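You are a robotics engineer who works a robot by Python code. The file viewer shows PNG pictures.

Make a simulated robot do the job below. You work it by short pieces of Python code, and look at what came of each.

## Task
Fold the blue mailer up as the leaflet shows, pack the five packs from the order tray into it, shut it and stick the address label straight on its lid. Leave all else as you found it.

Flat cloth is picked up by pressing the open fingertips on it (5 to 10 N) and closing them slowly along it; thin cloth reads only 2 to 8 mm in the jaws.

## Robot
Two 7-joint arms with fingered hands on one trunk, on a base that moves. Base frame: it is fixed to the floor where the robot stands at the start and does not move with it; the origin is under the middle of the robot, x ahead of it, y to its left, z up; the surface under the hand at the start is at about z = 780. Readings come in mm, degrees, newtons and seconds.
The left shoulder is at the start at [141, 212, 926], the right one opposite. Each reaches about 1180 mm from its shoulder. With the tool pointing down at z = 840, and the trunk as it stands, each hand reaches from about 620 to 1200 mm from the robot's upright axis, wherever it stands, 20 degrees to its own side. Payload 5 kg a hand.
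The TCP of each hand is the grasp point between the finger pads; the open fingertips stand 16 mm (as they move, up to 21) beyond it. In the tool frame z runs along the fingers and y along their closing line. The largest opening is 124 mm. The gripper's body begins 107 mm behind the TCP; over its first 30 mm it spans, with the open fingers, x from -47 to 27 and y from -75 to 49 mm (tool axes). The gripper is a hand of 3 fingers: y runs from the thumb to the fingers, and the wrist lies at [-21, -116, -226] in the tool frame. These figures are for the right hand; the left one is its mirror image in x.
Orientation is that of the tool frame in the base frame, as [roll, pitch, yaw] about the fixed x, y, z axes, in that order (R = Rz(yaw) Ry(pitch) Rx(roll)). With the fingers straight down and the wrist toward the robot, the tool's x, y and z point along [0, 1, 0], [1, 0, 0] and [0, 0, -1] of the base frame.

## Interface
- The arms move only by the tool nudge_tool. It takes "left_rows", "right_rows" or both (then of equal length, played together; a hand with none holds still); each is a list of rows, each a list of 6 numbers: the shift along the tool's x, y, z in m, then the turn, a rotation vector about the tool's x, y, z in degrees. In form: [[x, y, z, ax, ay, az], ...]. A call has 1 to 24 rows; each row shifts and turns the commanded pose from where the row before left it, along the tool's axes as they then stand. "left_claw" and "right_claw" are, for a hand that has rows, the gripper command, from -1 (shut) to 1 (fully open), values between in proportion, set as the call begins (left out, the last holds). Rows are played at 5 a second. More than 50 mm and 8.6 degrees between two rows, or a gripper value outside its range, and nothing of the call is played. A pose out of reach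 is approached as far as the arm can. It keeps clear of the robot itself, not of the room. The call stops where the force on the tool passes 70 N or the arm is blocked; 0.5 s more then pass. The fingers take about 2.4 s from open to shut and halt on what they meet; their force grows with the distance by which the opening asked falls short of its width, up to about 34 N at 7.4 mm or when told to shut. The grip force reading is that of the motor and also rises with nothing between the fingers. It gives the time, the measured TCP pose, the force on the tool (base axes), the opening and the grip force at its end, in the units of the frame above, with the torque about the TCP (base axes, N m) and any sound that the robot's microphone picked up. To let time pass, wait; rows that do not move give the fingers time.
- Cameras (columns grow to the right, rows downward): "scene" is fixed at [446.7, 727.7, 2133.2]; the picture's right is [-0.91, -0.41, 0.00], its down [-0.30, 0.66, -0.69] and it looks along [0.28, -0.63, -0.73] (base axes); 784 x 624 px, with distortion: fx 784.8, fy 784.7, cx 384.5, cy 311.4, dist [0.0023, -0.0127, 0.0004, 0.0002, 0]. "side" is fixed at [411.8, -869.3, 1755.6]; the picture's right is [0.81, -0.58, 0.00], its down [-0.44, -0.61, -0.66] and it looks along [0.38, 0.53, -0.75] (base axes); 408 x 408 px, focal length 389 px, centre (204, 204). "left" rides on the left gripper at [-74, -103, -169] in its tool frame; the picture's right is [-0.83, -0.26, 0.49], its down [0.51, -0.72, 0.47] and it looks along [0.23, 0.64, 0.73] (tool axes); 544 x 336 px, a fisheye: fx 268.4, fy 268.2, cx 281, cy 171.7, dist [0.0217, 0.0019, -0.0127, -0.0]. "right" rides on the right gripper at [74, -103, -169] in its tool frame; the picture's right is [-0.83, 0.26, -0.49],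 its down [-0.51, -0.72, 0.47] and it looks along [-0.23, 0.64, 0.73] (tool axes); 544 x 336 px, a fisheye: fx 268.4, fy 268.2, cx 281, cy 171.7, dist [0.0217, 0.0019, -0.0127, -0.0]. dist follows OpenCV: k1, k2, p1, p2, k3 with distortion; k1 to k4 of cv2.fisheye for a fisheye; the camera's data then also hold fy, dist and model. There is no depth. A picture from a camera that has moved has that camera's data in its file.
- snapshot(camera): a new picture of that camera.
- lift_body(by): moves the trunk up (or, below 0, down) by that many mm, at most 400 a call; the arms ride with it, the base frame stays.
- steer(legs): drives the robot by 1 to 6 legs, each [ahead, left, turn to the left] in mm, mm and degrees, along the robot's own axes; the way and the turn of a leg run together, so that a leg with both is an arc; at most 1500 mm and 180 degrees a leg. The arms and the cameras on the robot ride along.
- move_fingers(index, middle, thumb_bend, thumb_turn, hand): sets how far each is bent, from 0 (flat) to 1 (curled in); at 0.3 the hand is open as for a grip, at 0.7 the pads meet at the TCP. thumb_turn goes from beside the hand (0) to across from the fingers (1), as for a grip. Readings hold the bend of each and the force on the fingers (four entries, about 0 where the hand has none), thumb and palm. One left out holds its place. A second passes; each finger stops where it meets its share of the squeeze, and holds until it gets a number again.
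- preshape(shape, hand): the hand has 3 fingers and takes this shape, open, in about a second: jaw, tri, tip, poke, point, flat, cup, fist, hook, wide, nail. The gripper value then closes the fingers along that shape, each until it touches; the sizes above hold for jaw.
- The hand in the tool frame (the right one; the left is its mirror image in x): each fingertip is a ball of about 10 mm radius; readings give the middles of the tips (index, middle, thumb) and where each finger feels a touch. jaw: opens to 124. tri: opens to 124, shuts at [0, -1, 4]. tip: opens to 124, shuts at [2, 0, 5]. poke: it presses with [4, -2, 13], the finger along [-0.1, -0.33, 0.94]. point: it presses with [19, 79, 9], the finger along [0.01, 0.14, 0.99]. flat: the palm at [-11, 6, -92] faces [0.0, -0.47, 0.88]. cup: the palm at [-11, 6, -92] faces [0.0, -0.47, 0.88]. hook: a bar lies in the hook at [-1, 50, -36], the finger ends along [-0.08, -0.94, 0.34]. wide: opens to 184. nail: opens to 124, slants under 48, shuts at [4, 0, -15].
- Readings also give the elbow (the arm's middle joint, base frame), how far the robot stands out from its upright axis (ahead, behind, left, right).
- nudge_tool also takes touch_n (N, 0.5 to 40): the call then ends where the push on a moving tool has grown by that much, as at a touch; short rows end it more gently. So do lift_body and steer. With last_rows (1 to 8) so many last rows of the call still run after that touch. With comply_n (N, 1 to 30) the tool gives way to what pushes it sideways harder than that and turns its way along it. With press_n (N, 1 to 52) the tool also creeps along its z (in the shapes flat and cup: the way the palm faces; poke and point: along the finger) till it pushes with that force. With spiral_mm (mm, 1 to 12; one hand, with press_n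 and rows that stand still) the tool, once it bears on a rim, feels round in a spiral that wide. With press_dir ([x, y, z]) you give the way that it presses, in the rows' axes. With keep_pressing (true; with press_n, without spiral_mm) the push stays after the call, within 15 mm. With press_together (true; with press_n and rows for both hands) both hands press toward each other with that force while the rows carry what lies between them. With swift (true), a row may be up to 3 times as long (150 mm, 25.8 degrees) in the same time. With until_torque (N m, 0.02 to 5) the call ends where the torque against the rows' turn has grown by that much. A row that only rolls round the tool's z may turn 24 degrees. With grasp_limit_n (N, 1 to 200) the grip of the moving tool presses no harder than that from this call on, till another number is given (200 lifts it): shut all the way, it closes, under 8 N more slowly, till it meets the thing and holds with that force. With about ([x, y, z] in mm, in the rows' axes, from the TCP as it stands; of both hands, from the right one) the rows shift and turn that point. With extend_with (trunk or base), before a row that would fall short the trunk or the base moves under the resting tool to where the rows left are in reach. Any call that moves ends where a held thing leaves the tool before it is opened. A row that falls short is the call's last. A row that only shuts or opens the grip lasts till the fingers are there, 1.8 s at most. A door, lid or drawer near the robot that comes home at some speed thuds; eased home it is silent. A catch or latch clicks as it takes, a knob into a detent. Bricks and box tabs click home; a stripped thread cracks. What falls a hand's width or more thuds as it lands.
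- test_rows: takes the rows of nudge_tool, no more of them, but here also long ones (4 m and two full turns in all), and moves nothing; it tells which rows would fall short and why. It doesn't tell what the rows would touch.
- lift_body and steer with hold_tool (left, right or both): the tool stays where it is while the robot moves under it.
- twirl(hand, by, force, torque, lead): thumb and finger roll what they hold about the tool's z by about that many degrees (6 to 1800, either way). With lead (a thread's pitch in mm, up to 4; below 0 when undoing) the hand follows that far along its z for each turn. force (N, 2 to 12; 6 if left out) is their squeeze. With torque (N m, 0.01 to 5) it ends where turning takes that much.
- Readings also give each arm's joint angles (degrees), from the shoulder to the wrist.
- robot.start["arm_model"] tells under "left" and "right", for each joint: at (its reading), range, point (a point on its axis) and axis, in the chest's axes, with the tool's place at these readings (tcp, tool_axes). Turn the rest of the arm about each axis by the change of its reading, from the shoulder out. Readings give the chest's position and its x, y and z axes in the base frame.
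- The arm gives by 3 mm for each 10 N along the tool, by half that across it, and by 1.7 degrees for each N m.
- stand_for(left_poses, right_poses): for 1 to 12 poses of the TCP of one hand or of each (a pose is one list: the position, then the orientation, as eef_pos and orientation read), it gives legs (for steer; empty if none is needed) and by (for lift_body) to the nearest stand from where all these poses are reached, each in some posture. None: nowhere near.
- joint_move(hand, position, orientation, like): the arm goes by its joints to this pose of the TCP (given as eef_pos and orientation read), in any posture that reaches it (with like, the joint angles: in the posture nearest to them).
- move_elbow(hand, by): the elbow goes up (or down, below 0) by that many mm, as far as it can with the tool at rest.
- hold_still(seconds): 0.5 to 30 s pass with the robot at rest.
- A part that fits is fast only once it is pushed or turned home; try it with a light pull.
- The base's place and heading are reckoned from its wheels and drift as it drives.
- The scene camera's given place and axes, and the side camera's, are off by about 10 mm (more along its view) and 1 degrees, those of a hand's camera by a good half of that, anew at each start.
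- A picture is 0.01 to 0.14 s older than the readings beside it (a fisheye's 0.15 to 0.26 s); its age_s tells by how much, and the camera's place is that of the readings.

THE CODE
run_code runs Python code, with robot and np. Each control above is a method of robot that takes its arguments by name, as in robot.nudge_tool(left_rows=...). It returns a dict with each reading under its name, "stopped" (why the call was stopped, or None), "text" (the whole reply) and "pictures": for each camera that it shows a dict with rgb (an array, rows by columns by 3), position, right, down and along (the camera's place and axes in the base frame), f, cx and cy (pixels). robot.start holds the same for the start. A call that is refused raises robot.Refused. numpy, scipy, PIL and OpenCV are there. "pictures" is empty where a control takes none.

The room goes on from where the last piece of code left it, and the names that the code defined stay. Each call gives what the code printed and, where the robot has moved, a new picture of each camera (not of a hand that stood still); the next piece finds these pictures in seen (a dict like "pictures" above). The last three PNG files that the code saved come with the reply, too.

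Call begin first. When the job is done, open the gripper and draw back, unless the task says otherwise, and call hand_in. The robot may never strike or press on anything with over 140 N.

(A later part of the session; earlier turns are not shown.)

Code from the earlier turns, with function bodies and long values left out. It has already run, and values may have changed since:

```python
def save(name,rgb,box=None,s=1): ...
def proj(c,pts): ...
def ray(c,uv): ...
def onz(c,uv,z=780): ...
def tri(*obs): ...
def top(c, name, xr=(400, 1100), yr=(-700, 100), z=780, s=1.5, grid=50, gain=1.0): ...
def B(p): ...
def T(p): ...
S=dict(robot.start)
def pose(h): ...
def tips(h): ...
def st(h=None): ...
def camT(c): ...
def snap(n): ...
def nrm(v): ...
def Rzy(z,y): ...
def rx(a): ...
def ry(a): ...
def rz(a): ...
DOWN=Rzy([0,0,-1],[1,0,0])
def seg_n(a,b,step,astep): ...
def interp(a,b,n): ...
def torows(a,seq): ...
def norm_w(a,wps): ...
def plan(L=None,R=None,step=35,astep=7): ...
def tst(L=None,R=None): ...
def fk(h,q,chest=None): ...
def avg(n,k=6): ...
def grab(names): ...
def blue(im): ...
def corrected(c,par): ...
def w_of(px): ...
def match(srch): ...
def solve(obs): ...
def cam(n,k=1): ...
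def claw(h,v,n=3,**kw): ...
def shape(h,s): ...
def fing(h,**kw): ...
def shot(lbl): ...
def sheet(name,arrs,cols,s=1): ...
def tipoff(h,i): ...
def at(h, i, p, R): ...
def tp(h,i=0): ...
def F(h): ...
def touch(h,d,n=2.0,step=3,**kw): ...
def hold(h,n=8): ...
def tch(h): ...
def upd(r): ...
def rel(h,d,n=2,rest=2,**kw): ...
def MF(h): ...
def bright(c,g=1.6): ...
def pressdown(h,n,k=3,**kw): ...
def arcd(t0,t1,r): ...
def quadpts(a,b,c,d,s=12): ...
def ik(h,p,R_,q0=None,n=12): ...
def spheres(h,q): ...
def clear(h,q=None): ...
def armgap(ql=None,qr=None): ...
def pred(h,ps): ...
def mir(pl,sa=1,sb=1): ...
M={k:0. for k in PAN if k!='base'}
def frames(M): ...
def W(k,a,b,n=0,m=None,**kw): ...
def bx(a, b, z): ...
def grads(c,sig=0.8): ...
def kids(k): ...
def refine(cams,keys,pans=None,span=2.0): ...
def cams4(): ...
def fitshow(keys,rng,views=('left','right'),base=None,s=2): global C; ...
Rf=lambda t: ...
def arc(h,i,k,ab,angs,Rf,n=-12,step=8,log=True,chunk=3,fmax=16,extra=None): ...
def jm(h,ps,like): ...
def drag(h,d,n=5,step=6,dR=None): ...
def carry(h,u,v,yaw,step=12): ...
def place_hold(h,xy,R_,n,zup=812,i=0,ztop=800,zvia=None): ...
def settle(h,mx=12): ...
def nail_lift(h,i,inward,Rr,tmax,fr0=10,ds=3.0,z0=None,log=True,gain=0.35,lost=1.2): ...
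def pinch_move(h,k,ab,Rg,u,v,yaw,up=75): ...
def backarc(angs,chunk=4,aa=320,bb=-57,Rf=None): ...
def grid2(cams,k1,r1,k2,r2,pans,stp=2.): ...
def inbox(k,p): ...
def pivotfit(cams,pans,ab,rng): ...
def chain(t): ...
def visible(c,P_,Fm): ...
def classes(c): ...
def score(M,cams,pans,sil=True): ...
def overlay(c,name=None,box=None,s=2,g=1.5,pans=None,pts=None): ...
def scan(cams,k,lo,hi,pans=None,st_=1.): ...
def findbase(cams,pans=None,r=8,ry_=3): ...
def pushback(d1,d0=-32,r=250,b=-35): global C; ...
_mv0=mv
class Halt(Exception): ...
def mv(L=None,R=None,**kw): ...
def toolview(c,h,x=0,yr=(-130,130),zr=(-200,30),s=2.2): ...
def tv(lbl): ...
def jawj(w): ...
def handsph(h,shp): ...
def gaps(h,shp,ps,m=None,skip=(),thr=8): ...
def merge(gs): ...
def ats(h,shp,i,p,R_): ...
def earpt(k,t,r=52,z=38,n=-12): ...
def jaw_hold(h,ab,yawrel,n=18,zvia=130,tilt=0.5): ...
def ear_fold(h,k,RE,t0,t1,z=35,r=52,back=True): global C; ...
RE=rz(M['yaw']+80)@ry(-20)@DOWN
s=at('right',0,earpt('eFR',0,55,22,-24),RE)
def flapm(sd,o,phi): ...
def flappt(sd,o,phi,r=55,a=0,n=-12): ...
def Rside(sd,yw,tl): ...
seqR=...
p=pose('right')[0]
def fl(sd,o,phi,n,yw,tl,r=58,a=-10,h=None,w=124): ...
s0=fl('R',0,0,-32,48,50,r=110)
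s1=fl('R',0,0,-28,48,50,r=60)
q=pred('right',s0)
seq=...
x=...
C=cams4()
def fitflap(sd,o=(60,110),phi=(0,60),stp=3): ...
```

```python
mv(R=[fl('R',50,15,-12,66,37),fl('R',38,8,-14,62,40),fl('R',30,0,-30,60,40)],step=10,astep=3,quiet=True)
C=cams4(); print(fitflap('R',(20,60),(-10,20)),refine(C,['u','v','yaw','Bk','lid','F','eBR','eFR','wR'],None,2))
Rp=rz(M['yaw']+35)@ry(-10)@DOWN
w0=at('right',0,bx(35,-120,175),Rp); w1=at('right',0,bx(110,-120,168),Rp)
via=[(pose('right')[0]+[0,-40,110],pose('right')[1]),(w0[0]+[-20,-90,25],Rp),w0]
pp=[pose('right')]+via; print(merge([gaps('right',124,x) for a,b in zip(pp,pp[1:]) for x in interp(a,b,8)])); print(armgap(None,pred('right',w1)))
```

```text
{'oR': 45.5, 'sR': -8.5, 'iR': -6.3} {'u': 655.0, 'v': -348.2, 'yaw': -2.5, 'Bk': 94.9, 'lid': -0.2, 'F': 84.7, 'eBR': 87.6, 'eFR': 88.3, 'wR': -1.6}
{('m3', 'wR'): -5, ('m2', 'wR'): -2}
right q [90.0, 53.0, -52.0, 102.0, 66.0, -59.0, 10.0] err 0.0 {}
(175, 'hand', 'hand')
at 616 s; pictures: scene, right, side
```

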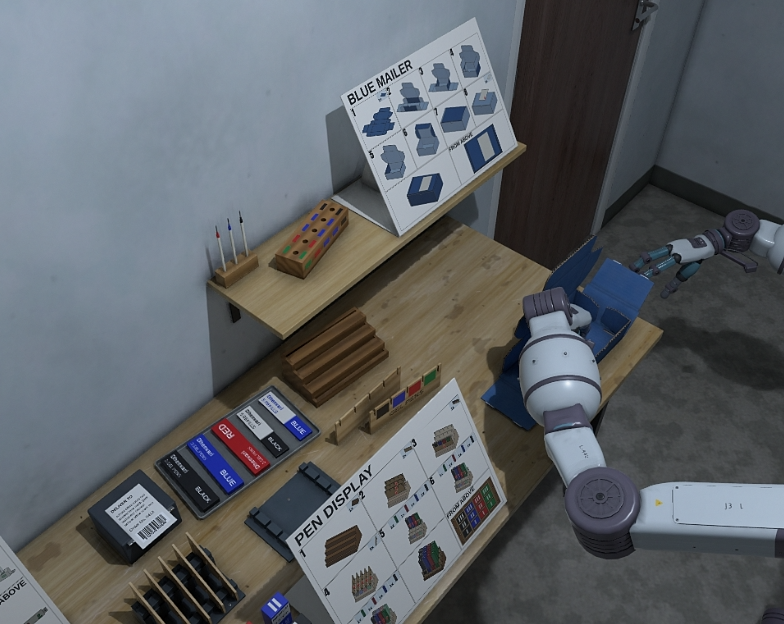

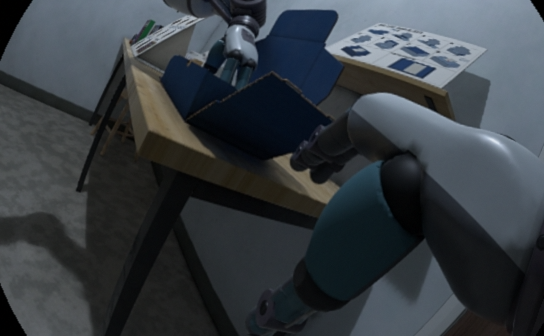

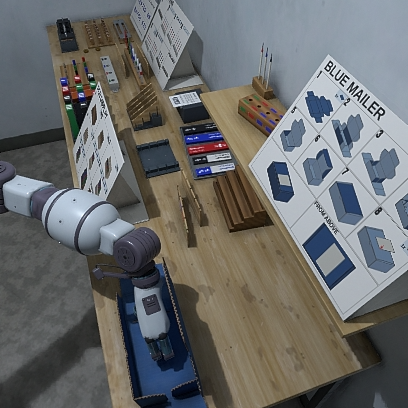

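```python
w0=at('right',0,bx(22,-120,175),Rp)
mv(R=[(pose('right')[0]+[0,-50,30],pose('right')[1]),(pose('right')[0]+[0,-50,130],pose('right')[1]),(w0[0]+[-20,-90,25],Rp),w0],quiet=True)
def pushlid(amax):
    global C
    mv(R=[at('right',0,bx(amax,-120,168),Rp)],step=10,quiet=True); print(tch('right'))
    mv(R=[w0],step=15,quiet=True)
    C=cams4(); print('rest',grid2(C,'Bk',(76,100),'lid',(-10,12),['Bk','eBL','eBR','lid','wL','wR'],2),refine(C,['u','v','yaw','Bk','lid','tuck','wR'],None,2))
pushlid(108)
sheet('a.png',[overlay(C[3],None,(0,0,330,336),2.2,1.8),overlay(C[1],None,(90,230,250,408),4.1,1.3)],2)
```

```text
[None, [784.6, -491.5, 944.8], None]
rest (np.int64(82), np.int64(4)) {'u': 655.1, 'v': -345.1, 'yaw': -2.4, 'Bk': 81.2, 'lid': 4.6, 'tuck': 2.0, 'wR': -1.1}
at 626 s; pictures: scene, right, side, a.png
```

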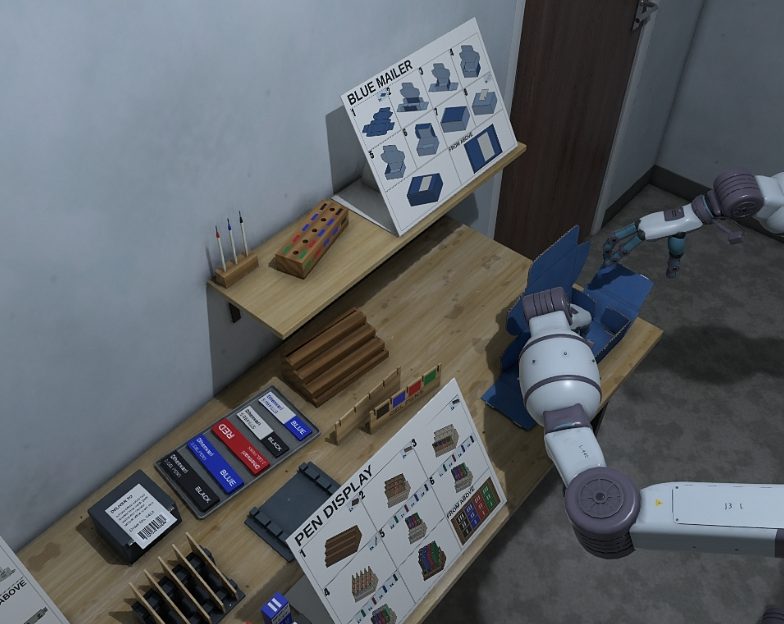

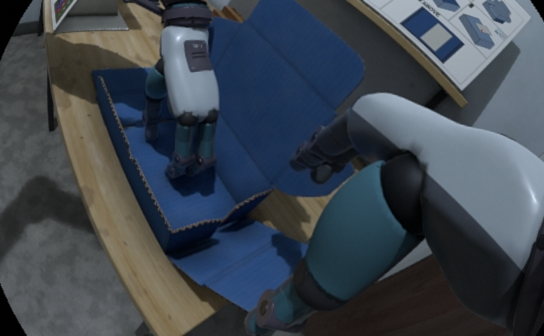

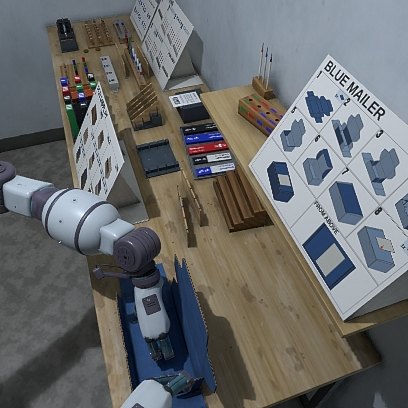

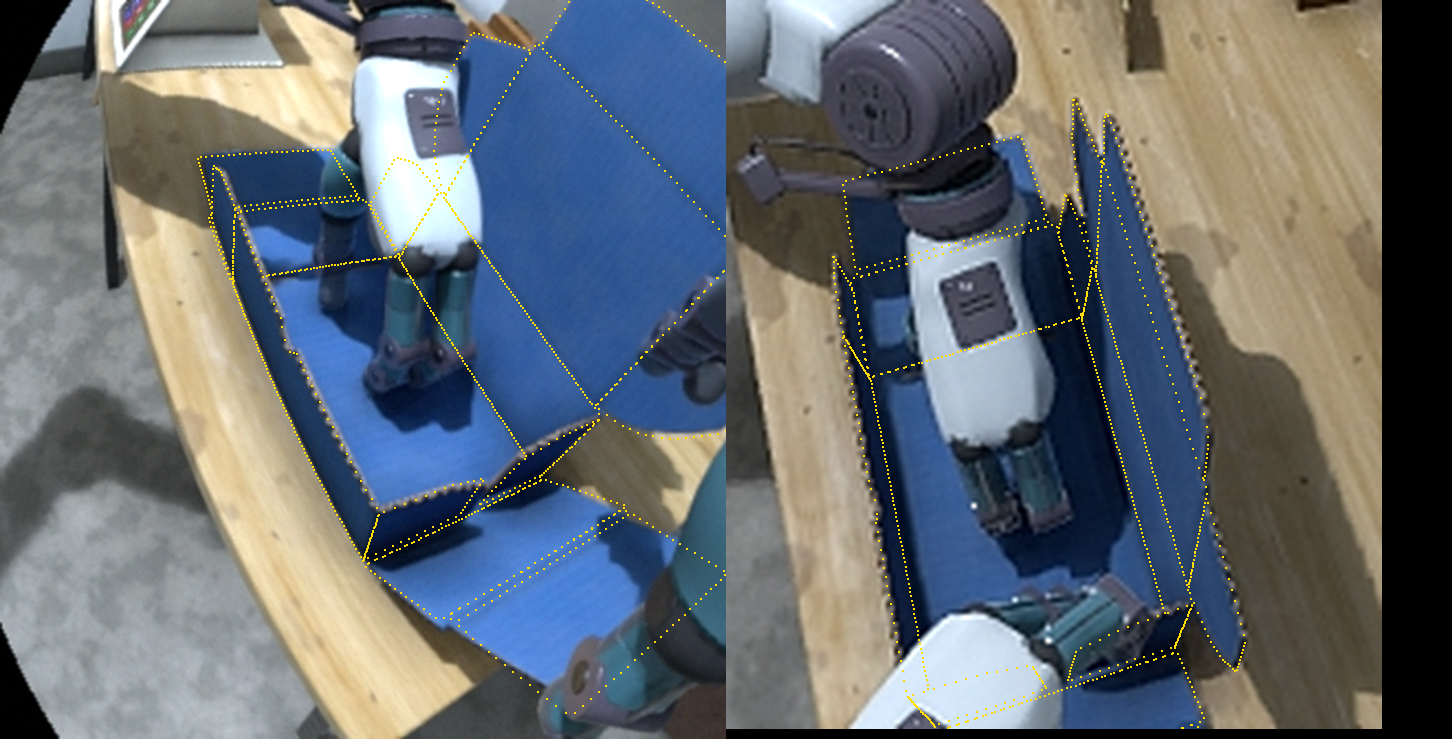

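```python
print(fitflap('R',(20,60),(-16,20)))
s0=fl('R',30,0,-32,60,42)
mv(R=[(w0[0]+[-20,-110,25],Rp),(s0[0]+[0,-70,100],s0[1]),(s0[0]+[0,-50,0],s0[1]),s0],quiet=True)
def runflap(sd,seq,fm=7,h=None,w=124,r=58,a=-10):
    h=h or ('right' if sd=='R' else 'left'); oh='left' if h=='right' else 'right'
    for x in seq:
        w_=fl(sd,*x,h=h,w=w,r=r,a=a); mv(**{('R' if h=='right' else 'L'):[w_,w_,w_]},step=8,astep=3,quiet=True); print(x[:2],MF(h),tch(h),S[oh+'_finger forces'])
        if np.linalg.norm(MF(h))>fm: print('halt'); break
    M.update(flapm(sd,x[0],x[1])); return x
x=runflap('R',[(42,8,-12,62,41),(52,16,-12,66,37),(60,20,-12,70,33),(66,22,-12,72,30),(74,24,-12,76,26),(82,24,-12,78,23),(90,24,-12,80,20),(90,36,-12,82,17),(90,48,-12,84,15)])
C=cams4(); print(fitflap('R',(70,115),(0,70)),refine(C,['u','v','yaw','Bk','lid','F'],None,2))
sheet('a.png',[overlay(C[3],None,(0,0,330,336),2.2,1.8),overlay(C[2],None,(100,0,444,336),2.2,1.8)],2)
```

```text
{'oR': 43.9, 'sR': -5.5, 'iR': -3.7}
(42, 8) [-0.1 -0.1 -0.1] None [9.5, 0.0, 0.0, 0.0, 7.3, 0.0]
(52, 16) [ 0.2 -0.6 -0.4] [[637.0, -520.1, 894.3], None, None] [10.2, 0.1, 0.0, 0.0, 8.7, 0.0]
(60, 20) [ 0.2 -0.7 -0.4] [[637.2, -503.2, 901.9], None, None] [10.4, 0.0, 0.0, 0.1, 8.1, 0.1]
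(66, 22) [ 0.5 -0.6 -0.1] [[637.1, -486.2, 912.7], None, None] [10.3, 0.0, 0.0, 0.0, 8.6, 0.0]
(74, 24) [-0.1 -0.7 -0. ] [[637.8, -463.0, 915.6], None, None] [10.3, 0.0, 0.0, 0.1, 8.4, 0.1]
(82, 24) [-0.2 -0.4  0. ] [[639.4, -445.5, 915.4], None, None] [10.5, 0.0, 0.1, 0.0, 8.4, 0.0]
(90, 24) [ 0.3 -0.8  1.1] [None, [660.4, -433.0, 906.6], None] [10.2, 0.0, 0.1, 0.1, 8.3, 0.0]
(90, 36) [ 0.3 -1.6  0.2] [[640.1, -414.6, 911.1], None, None] [10.3, 0.0, 0.0, 0.0, 8.3, 0.0]
(90, 48) [ 0.4 -1.4  1.5] [[636.4, -405.3, 901.5], [659.6, -410.9, 895.9], None] [10.4, 0.1, 0.1, 0.0, 8.5, 0.1]
{'oR': 96.2, 'sR': 20.2, 'iR': 21.6} {'u': 656.1, 'v': -345.3, 'yaw': -3.0, 'Bk': 81.5, 'lid': 5.1, 'F': 84.3}
at 646 s; pictures: scene, right, side, a.png
```

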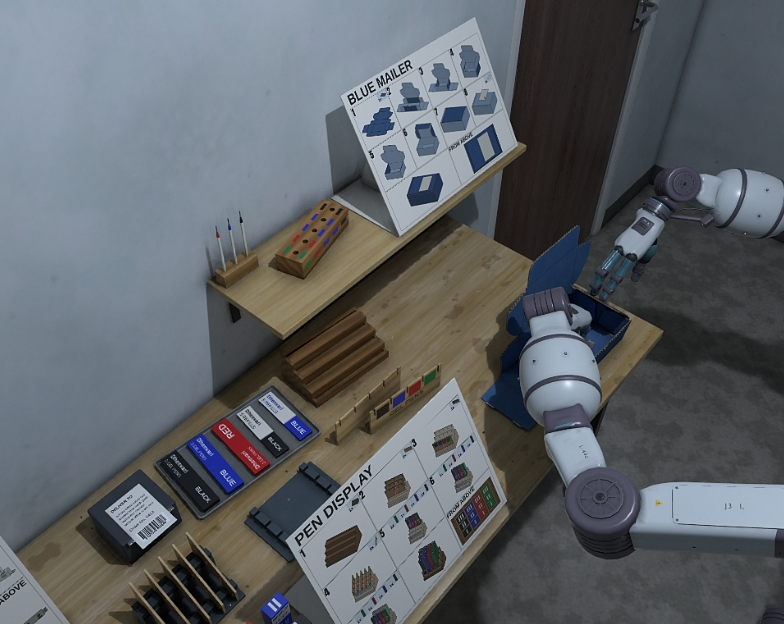

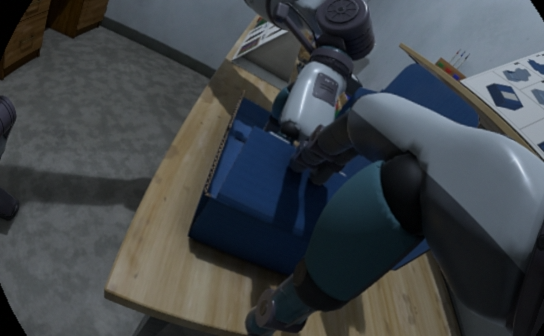

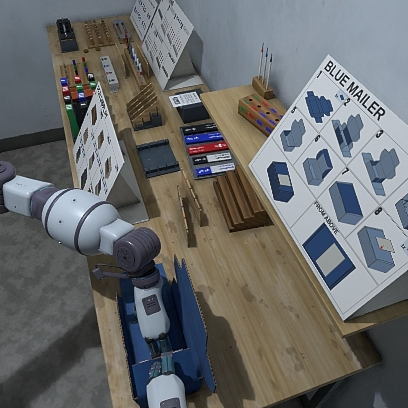

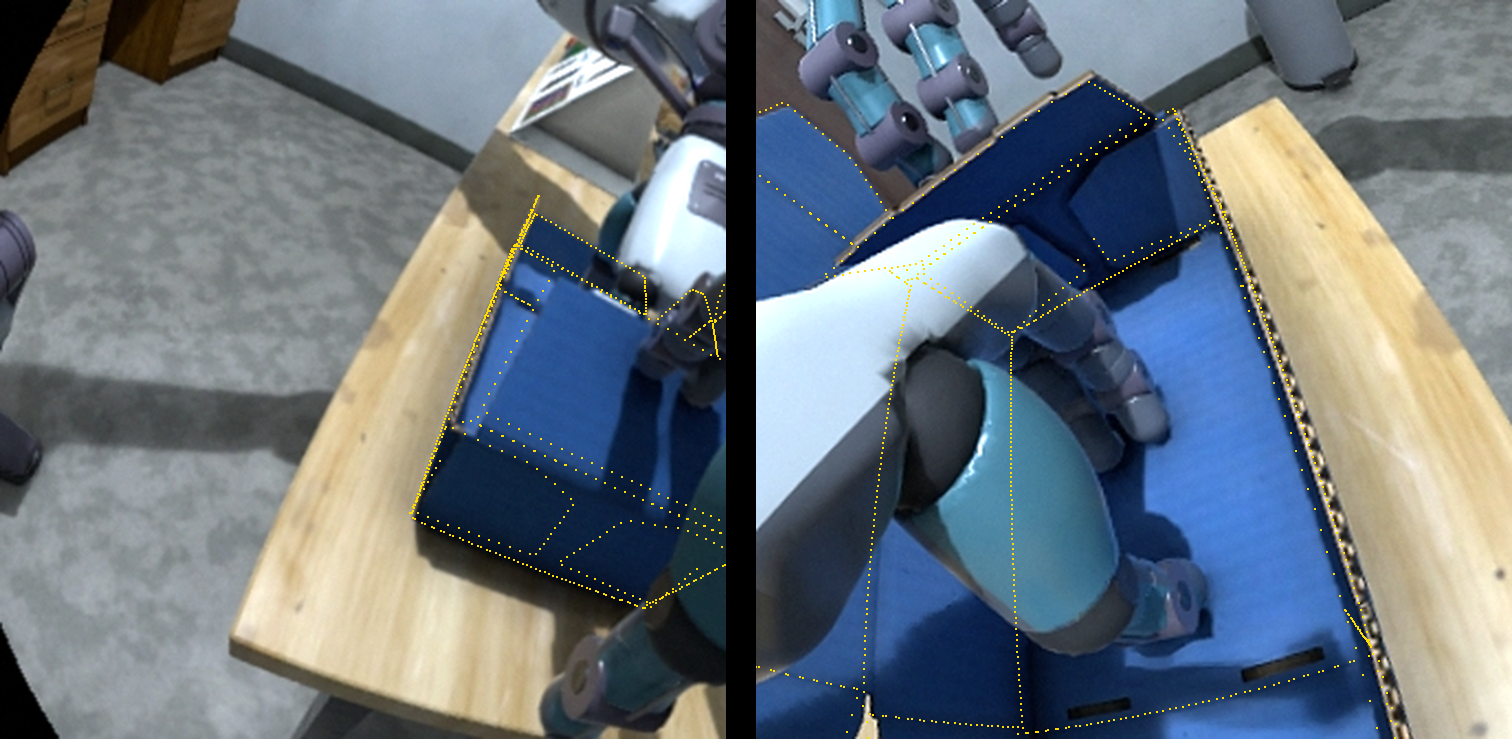

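```python
mv(R=[fl('R',88,30,-14,82,17),fl('R',75,15,-16,78,23),fl('R',62,6,-22,76,26)],step=10,astep=3,quiet=True)
claw('left',1,1) if False else None
def unhold(h,dz=14):
    key='L' if h=='left' else 'R'; z=pose(h)[0][2]+dz
    for i in range(3):
        p=pose(h)[0]; r=_mv0(**{key:[[p[0],p[1],z]]},step=8,quiet=True)
        if not r['stopped']: break
unhold('left'); print(S['left_width'])
jaw_hold('left',(-8,98),-86,zvia=32)
C=cams4(); print(fitflap('R',(45,90),(-10,30)),refine(C,['u','v','yaw','Bk','lid','F'],None,2))
x=runflap('R',[(75,15,-12,78,23),(90,24,-12,80,20),(91,48,-12,84,15),(91,62,-12,86,13),(91,76,-12,88,12),(91,90,-12,88,12),(90,102,-12,88,12)],r=52)
C=cams4(); print(fitflap('R',(76,105),(80,130)),refine(C,['u','v','yaw','Bk','lid','F'],None,2))
sheet('a.png',[overlay(C[3],None,(0,0,330,336),2.2,1.8),overlay(C[2],None,(100,0,444,336),2.2,1.8)],2)
```

```text
>> ['stopped in row 2 (left hand): the held thing left the tool; the commanded pose is now the measured one']
55.8
{}
left q [98.0, 34.0, -72.0, 83.0, 97.0, -66.0, -49.0] err 0.0 {'penleaf': (78, 'fore'), 'table': (80, 'hand')}
  >> ["stopped in row 5 (left hand): the force on the tool changed by as much as was asked; the commanded pose now lies on the row's line, as far along as the tool got"]
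[[639.1, -288.3, 783.6], [665.5, -284.1, 784.5], [646.1, -205.5, 783.1]] [10.0, 2.8, 0.1, 0.0, 6.0, 0.0] {'penleaf': (78, 'fore'), 'table': (85, 'hand')}
{'oR': 66.6, 'sR': 9.0, 'iR': 8.0} {'u': 655.4, 'v': -345.2, 'yaw': -2.6, 'Bk': 81.3, 'lid': 4.8, 'F': 83.9}
(75, 15) [ 0.1 -0.   0.3] None [13.0, 0.6, 0.1, 0.0, 4.2, 0.1]
(90, 24) [ 0.1 -0.4  0.5] [[636.6, -429.1, 910.8], None, None] [13.8, 0.0, 0.0, 0.1, 4.4, 0.0]
(91, 48) [-0.3 -1.8  0.8] [None, [663.8, -415.0, 892.8], None] [11.0, 1.2, 0.0, 0.0, 5.4, 0.0]
(91, 62) [ 0.5 -1.8  1.5] [None, [661.1, -402.9, 882.9], None] [10.9, 0.0, 0.0, 0.0, 6.9, 0.0]
(91, 76) [-0.4 -1.   1.5] [None, [661.3, -394.9, 871.0], None] [11.9, 0.0, 0.0, 0.0, 5.6, 0.0]
(91, 90) [-0.5 -0.5  1.5] [None, [666.7, -389.4, 856.5], None] [11.9, 0.0, 0.0, 0.0, 5.9, 0.1]
(90, 102) [ 0.  -0.   1.7] [None, [671.3, -393.0, 849.3], None] [14.7, 0.1, 0.0, 0.0, 3.9, 0.0]
{'oR': 90.4, 'sR': 89.9, 'iR': 10.4} {'u': 655.4, 'v': -345.0, 'yaw': -2.5, 'Bk': 82.6, 'lid': 5.0, 'F': 84.5}
at 670 s; pictures: scene, right, left, side, a.png
```

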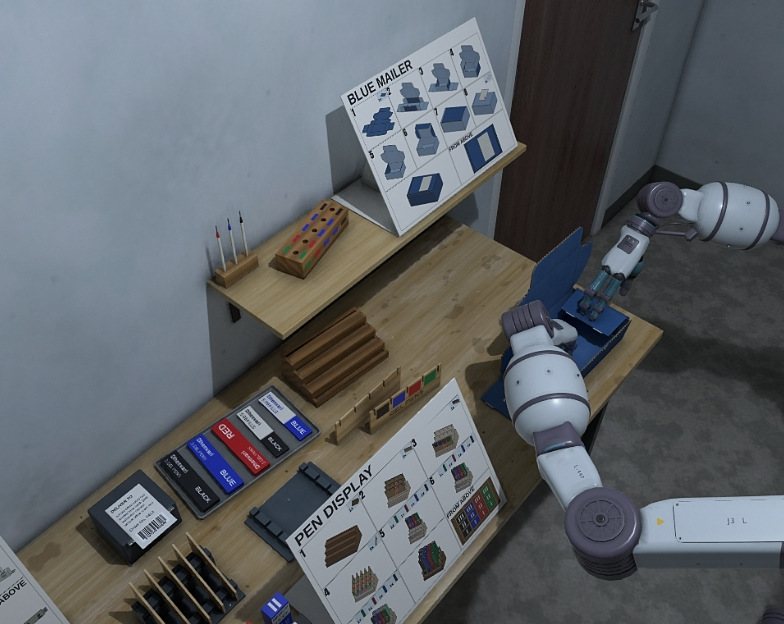

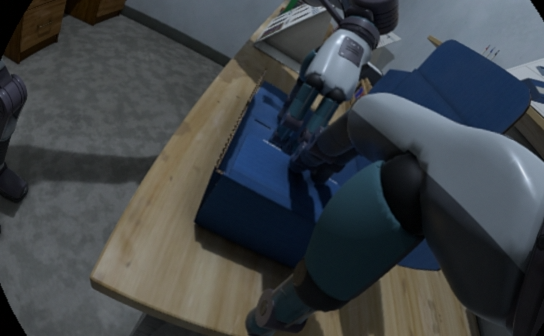

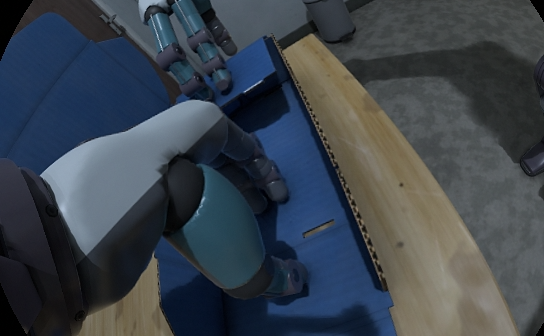

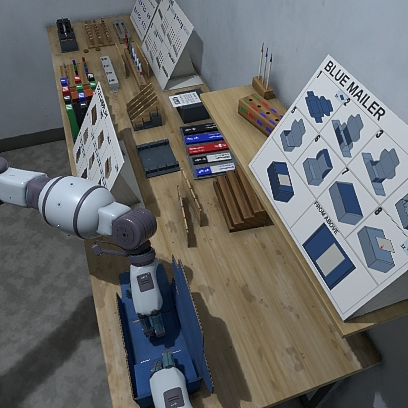

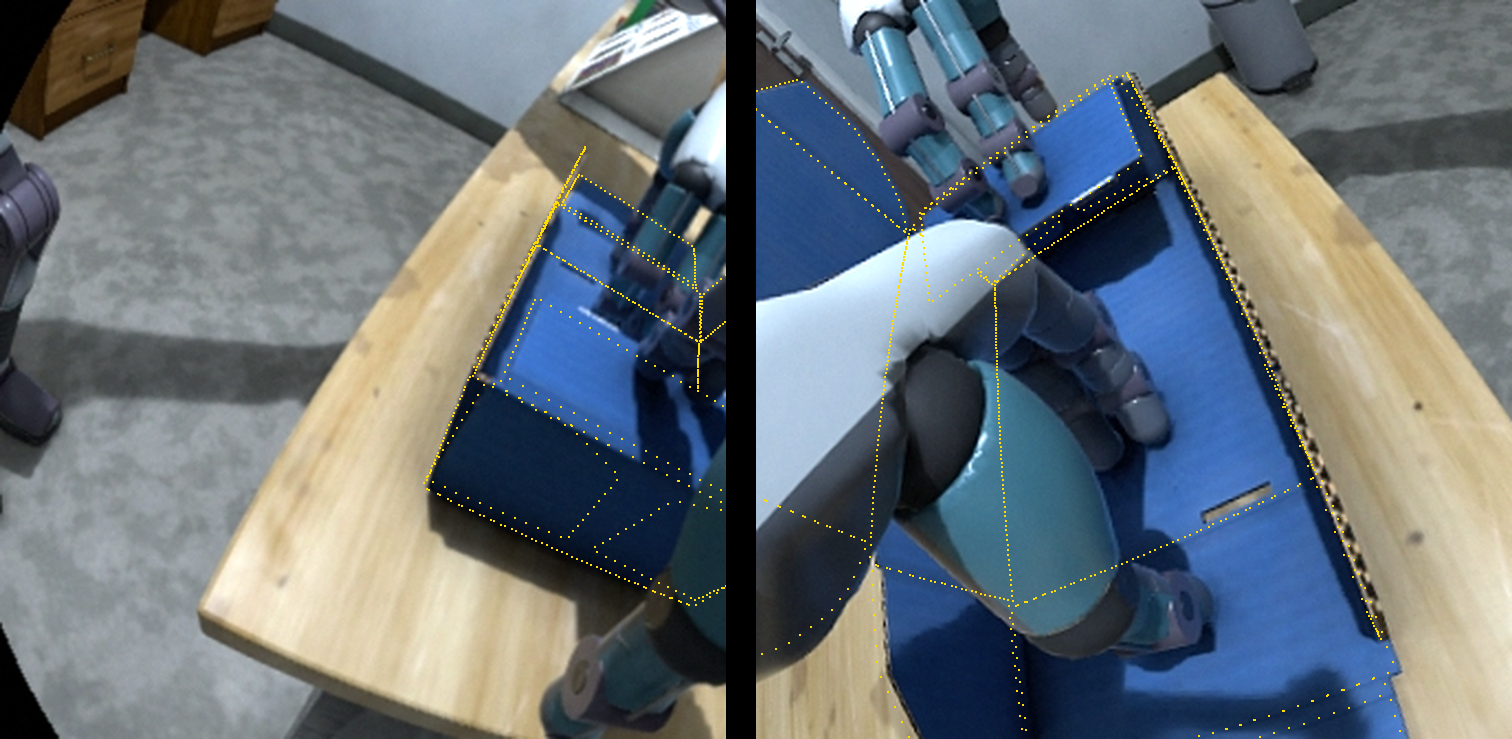

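```python
def pinchstep(h,sd,phi,r,tl,dl,yw=89,a=-10,n=-11.5,o=90):
    sb=1 if sd=='L' else -1
    Pf=flappt(sd,o,phi,r,a,n); s=108-sb*(rz(-M['yaw'])@(Pf-[M['u'],M['v'],0]))[1]
    w=float(np.clip((s+12.5+dl)/np.cos(np.radians(tl))-21,2,124)); R_=Rside(sd,yw,tl)
    ps=ats(h,w,0,Pf,R_)
    mv(**{('R' if h=='right' else 'L'):[interp(pose(h),ps,2)[0],ps,ps,ps,ps]},step=8,astep=3,quiet=True,**{h+'_claw':w/62-1})
    print(phi,'w %.0f/%.0f'%(w,S[h+'_width']),MF(h),S[h+'_finger forces'],[None if t is None else (rz(-M['yaw'])@(np.array(t)-[M['u'],M['v'],780])).round().tolist() for t in (tch(h) or [])])
for dl in(58,46,34,22,12,5): pinchstep('right','R',104,50,12,dl)
for phi,r,tl,dl in((112,49,11,3),(120,48,9,1),(128,47,7,0),(136,46,5,0)): pinchstep('right','R',phi,r,tl,dl)
C=cams4(); print(fitflap('R',(70,100),(110,150)),refine(C,['u','v','yaw','Bk','lid','F'],None,2))
sheet('a.png',[overlay(C[3],None,(0,0,330,336),2.2,1.8),overlay(C[2],None,(180,0,380,200),3.7,1.8)],2)
```

```text
104 w 108/108 [-0.2  0.4  1.4] [0.0, 1.0, 0.0, 0.0, 0.0, 0.0] [None, [18.0, -49.0, 64.0], None]
104 w 96/98 [-0.2 -0.1  1.3] [0.1, 1.2, 0.0, 0.1, 0.0, 0.1] [None, [17.0, -48.0, 66.0], None]
104 w 84/80 [-0.   0.5  1.1] [0.0, 0.9, 0.0, 0.1, 0.1, 0.0] [None, [11.0, -49.0, 64.0], None]
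104 w 72/70 [0.1 0.5 1.1] [0.1, 1.2, 0.0, 0.0, 0.1, 0.0] [None, [15.0, -52.0, 65.0], None]
104 w 61/62 [ 0.1 -0.7  0.8] [0.1, 0.7, 0.1, 0.0, 0.0, 0.1] [None, [20.0, -52.0, 67.0], None]
104 w 54/55 [-0.2 -1.   0.7] [0.0, 0.9, 0.1, 0.0, 0.1, 0.0] [None, [18.0, -52.0, 64.0], None]
112 w 51/51 [-0.1 -1.1  0.9] [0.0, 0.9, 0.0, 0.0, 0.0, 0.0] [None, [19.0, -53.0, 58.0], None]
120 w 46/47 [0.  0.2 1.5] [0.1, 1.2, 0.0, 0.0, 0.3, 0.1] [None, [20.0, -56.0, 51.0], [-2.0, -108.0, 54.0]]
128 w 41/47 [0.1 0.7 1.8] [0.5, 0.9, 0.0, 0.0, 0.2, 0.0] [[-9.0, -62.0, 51.0], [20.0, -56.0, 46.0], None]
  >> ['stopped in row 3 (right hand): the held thing left the tool; the commanded pose is now the measured one']
Traceback (most recent call last):
  File "code73", line 10, in <module>
    for phi,r,tl,dl in((112,49,11,3),(120,48,9,1),(128,47,7,0),(136,46,5,0)): pinchstep('right','R',phi,r,tl,dl)
                                                                              ~~~~~~~~~^^^^^^^^^^^^^^^^^^^^^^^^^
  File "code73", line 7, in pinchstep
    mv(**{('R' if h=='right' else 'L'):[interp(pose(h),ps,2)[0],ps,ps,ps,ps]},step=8,astep=3,quiet=True,**{h+'_claw':w/62-1})
    ~~^^^^^^^^^^^^^^^^^^^^^^^^^^^^^^^^^^^^^^^^^^^^^^^^^^^^^^^^^^^^^^^^^^^^^^^^^^^^^^^^^^^^^^^^^^^^^^^^^^^^^^^^^^^^^^^^^^^^^^^
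  File "code62", line 7, in mv
    if (r['stopped'] and 'touch_n' not in kw) or 'out of reach' in r['text']: raise Halt(r['stopped'] or 'reach')
                                                                              ^^^^^^^^^^^^^^^^^^^^^^^^^^^^^^^^^^^
Halt: stopped in row 3 (right hand): the held thing left the tool; the commanded pose is now the measured one
at 685 s; pictures: scene, right, side
```

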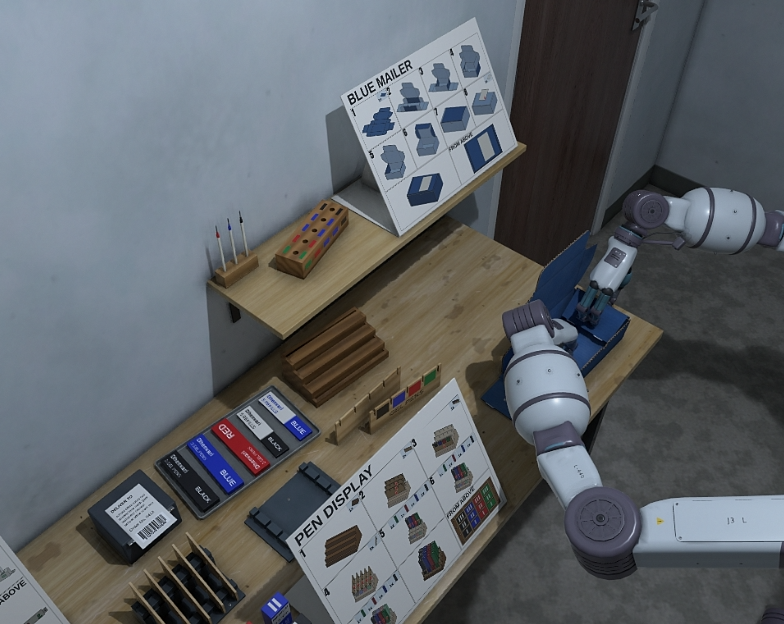

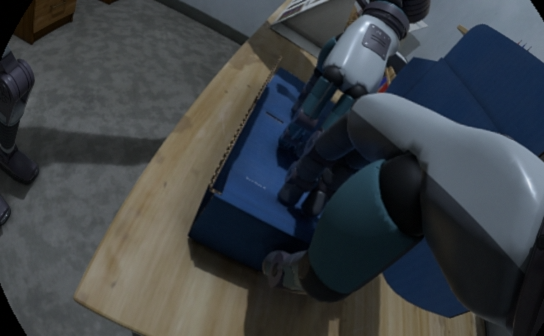

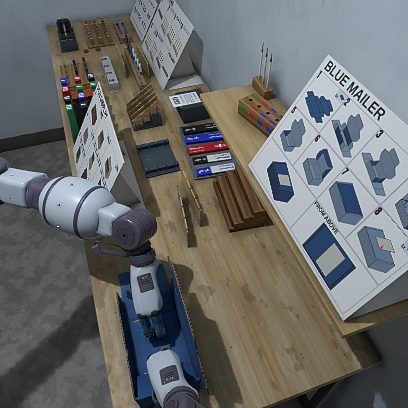

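```python
def mv(L=None,R=None,**kw):
    r=_mv0(L,R,**kw)
    for i in range(3):
        if r['stopped'] and 'held thing left' in r['text'] and 'touch_n' not in kw and kw.get('quiet') is not None and RETRY[0]:
            r=_mv0(None if L is None else [L[-1]]*3,None if R is None else [R[-1]]*3,**kw)
    if (r['stopped'] and 'touch_n' not in kw) or 'out of reach' in r['text']: raise Halt(r['stopped'] or 'reach')
    return r
RETRY=[True]
def bl(p): return (rz(-M['yaw'])@(np.array(p)-[M['u'],M['v'],780])).round(1)
print(S['right_width'],[bl(t) for t in tips('right')],S['right_finger forces'])
for phi,r,tl,dl in((136,46,5,0),(144,45,3,0),(152,44,2,0),(160,43,0,0)): pinchstep('right','R',phi,r,tl,dl)
C=cams4(); print(fitflap('R',(70,100),(130,180)),refine(C,['u','v','yaw','Bk','lid','F'],None,2))
sheet('a.png',[overlay(C[3],None,(100,60,330,336),2.7,1.8),overlay(C[2],None,(180,0,380,200),3.7,2.2)],2)
```

```text
42.8 [array([-10.7, -61. ,  53.3]), array([ 14. , -58.8,  52.7]), array([  -3.1, -119.1,   48.4])] [1.0, 0.8, 0.0, 0.0, 0.6, 0.0]
136 w 38/35 [-1.  -0.9  1.9] [0.8, 0.8, 0.0, 0.1, 1.8, 0.1] [[-11.0, -71.0, 46.0], [20.0, -65.0, 41.0], [-4.0, -109.0, 48.0]]
144 w 33/34 [-0.1 -2.3  3.2] [1.2, 0.8, 0.1, 0.0, 0.9, 0.0] [[-10.0, -75.0, 43.0], [18.0, -72.0, 38.0], [-1.0, -108.0, 46.0]]
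152 w 28/26 [ 0.6 -1.9  2.4] [2.0, 0.3, 0.1, 0.0, 4.8, 0.0] [[-10.0, -85.0, 38.0], [14.0, -84.0, 39.0], [-2.0, -109.0, 41.0]]
160 w 23/26 [ 1.5 -4.8  3.3] [1.6, 0.2, 0.0, 0.1, 4.5, 0.0] [[-10.0, -85.0, 35.0], None, [-2.0, -110.0, 39.0]]
{'oR': 90.4, 'sR': 78.2, 'iR': 79.3} {'u': 654.7, 'v': -345.1, 'yaw': -2.6, 'Bk': 86.3, 'lid': 7.4, 'F': 88.2}
at 692 s; pictures: scene, right, side, a.png
```

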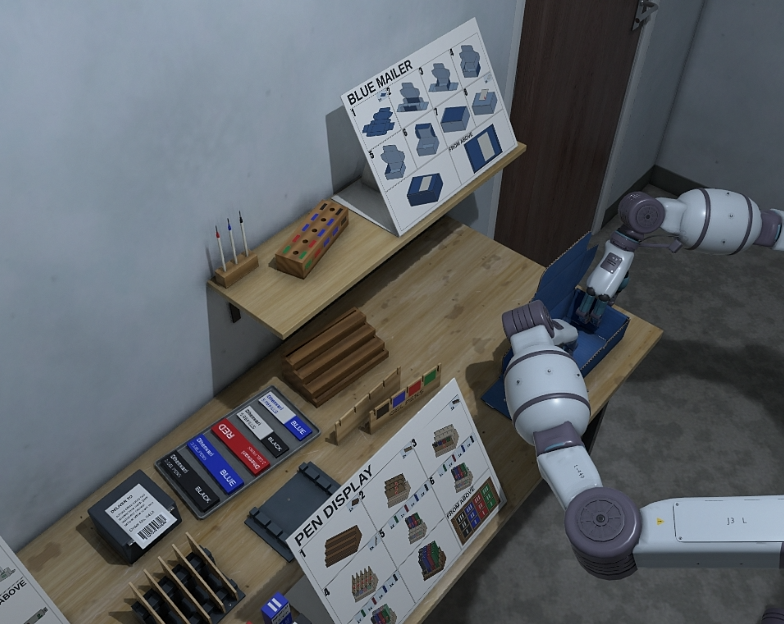

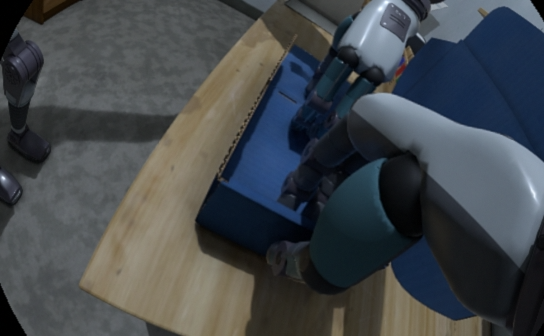

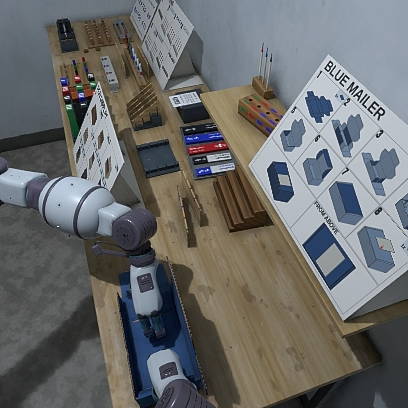

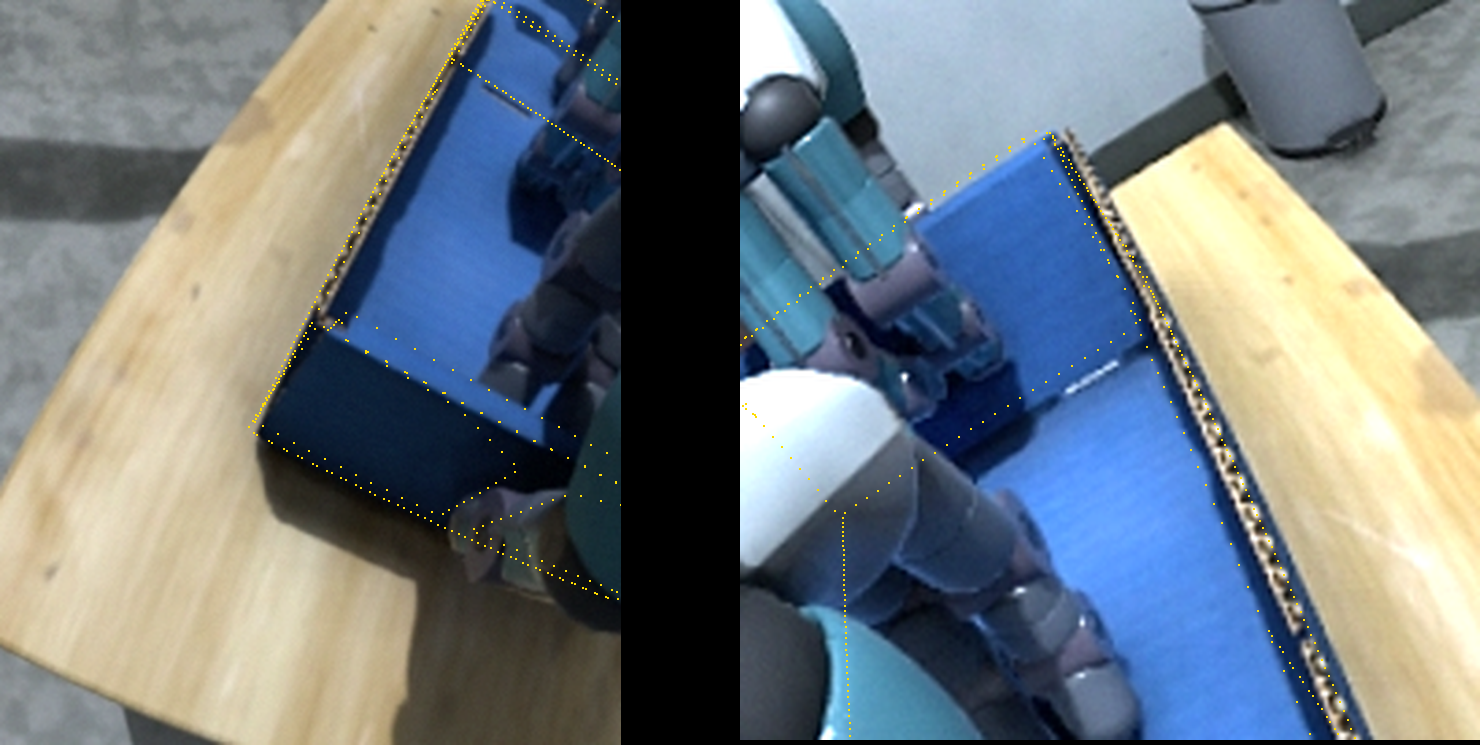

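```python
def squeeze(h,sd,w,b,z=37,lim=22,a=0,rows=6,yw=89):
    sb=1 if sd=='L' else -1; ps=(bx(a,sb*b,z),Rside(sd,yw,0))
    r=mv(**{('R' if h=='right' else 'L'):interp(pose(h),ps,3)+[ps]*rows},step=8,astep=3,quiet=True,grasp_limit_n=lim,**{h+'_claw':max(-1,w/62-1)})
    print('w %.0f/%.1f'%(w,S[h+'_width']),MF(h),S[h+'_finger forces'],[bl(t) for t in tips(h)])
print(bl(pose('right')[0]))
a0=bl(pose('right')[0])[0]; z0=bl(pose('right')[0])[2]
squeeze('right','R',15,101.5,z0,a=a0); squeeze('right','R',6,104.5,z0,a=a0); squeeze('right','R',0,105,z0,a=a0)
C=cams4(); save('a.png',bright(C[2],2.2),(180,0,380,200),4)
```

```text
[ -1.6 -96.3  42.4]
w 15/21.5 [0.4 0.1 2.2] [11.6, 4.7, 0.0, 0.0, 16.0, 0.0] [array([ -8.8, -81.7,  39. ]), array([ 14.5, -79.4,  39.4]), array([  -0.9, -116.8,   41.2])]
w 6/20.7 [2.1 9.3 3.3] [15.9, 8.2, 0.0, 0.0, 14.0, 0.0] [array([ -8.7, -81.4,  37.1]), array([ 13.7, -81.7,  39. ]), array([  -2. , -116.5,   39.9])]
w 0/21.1 [ 1.6 12.6  2.3] [16.8, 9.1, 0.1, 0.0, 12.6, 0.1] [array([-10.2, -83.9,  38.1]), array([ 13.7, -83.1,  38.5]), array([  -3.4, -118.8,   40.1])]
at 698 s; pictures: scene, right, side, a.png
```

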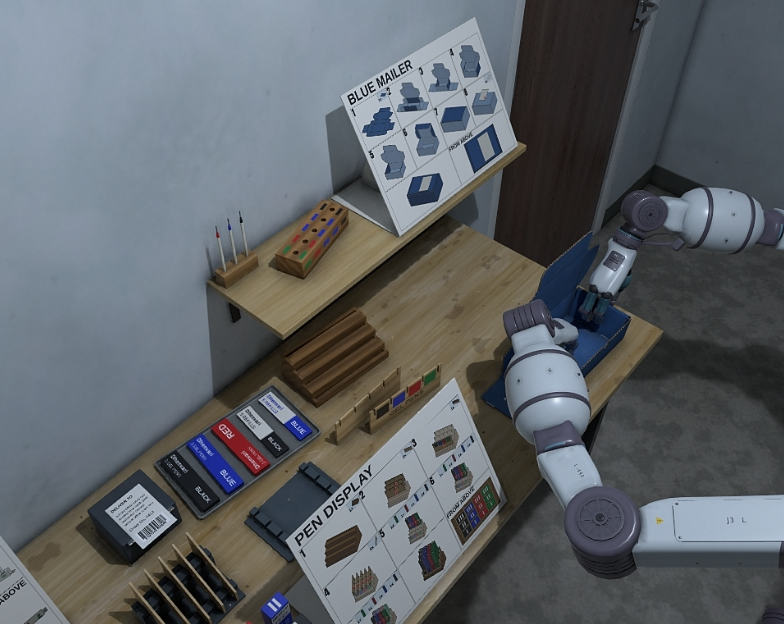

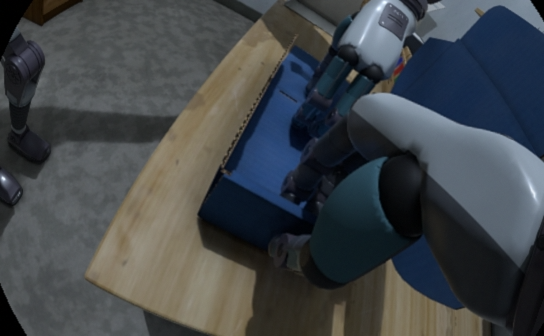

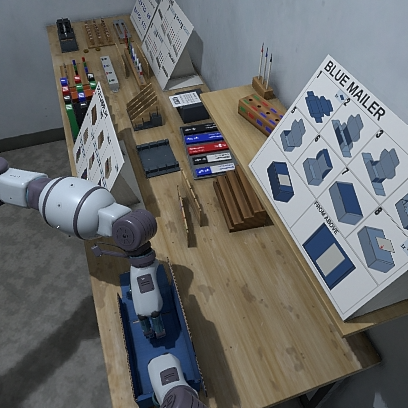

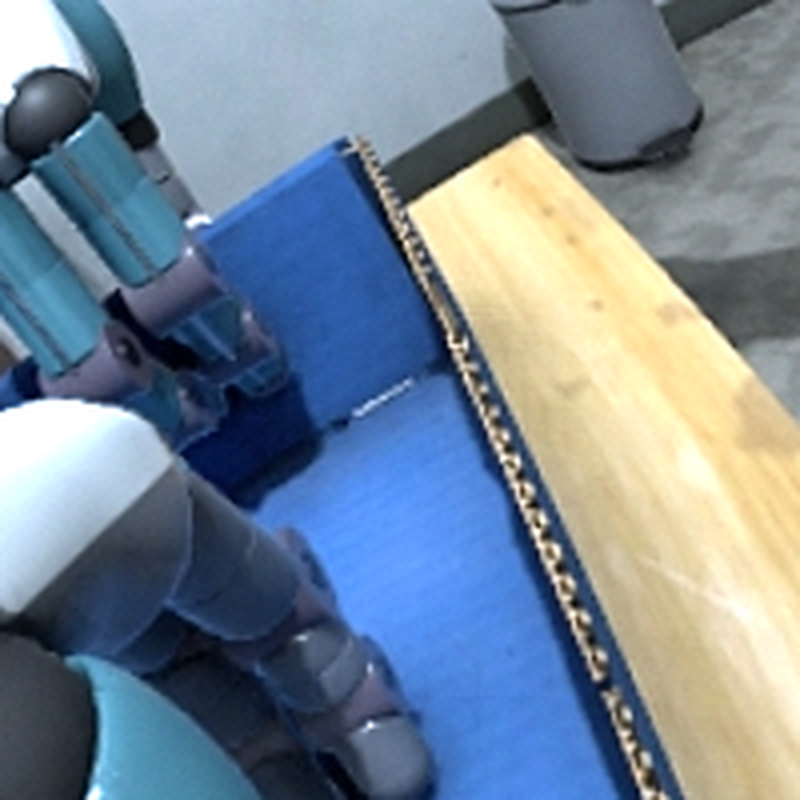

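```python
squeeze('right','R',32,96,z0-2,a=a0,rows=3); squeeze('right','R',36,94,26,a=a0,rows=3)
squeeze('right','R',20,99,25,a=a0,lim=25); squeeze('right','R',8,102,25,a=a0,lim=25)
C=cams4(); save('a.png',bright(C[2],2.2),(200,10,360,170),5)
```

```text
w 32/33.0 [0.  0.6 0.8] [0.4, 0.8, 0.0, 0.0, 0.1, 0.1] [array([-11.2, -74.2,  34.5]), array([ 13.3, -74.8,  35.2]), array([  -3.1, -122.9,   37.5])]
w 36/38.1 [0.2 0.8 0.7] [0.5, 0.3, 0.0, 0.1, 0.0, 0.0] [array([ -9.1, -64.1,  18.4]), array([ 15.8, -63.1,  20. ]), array([  -2.6, -123.1,   21.6])]
w 20/22.4 [ 0.2 -4.8 -0.1] [2.2, 1.5, 0.0, 0.1, 9.4, 0.0] [array([ -9.6, -82.5,  21.1]), array([ 14. , -82.8,  20.7]), array([  -1.5, -118.5,   23.2])]
w 8/17.7 [ 0.2 -8.9  0.1] [5.9, 3.0, 0.0, 0.1, 18.3, 0.0] [array([ -9.3, -88.2,  21.2]), array([ 14.2, -87.2,  21.2]), array([  -2. , -116.1,   22.5])]
at 706 s; pictures: scene, right, side, a.png
```

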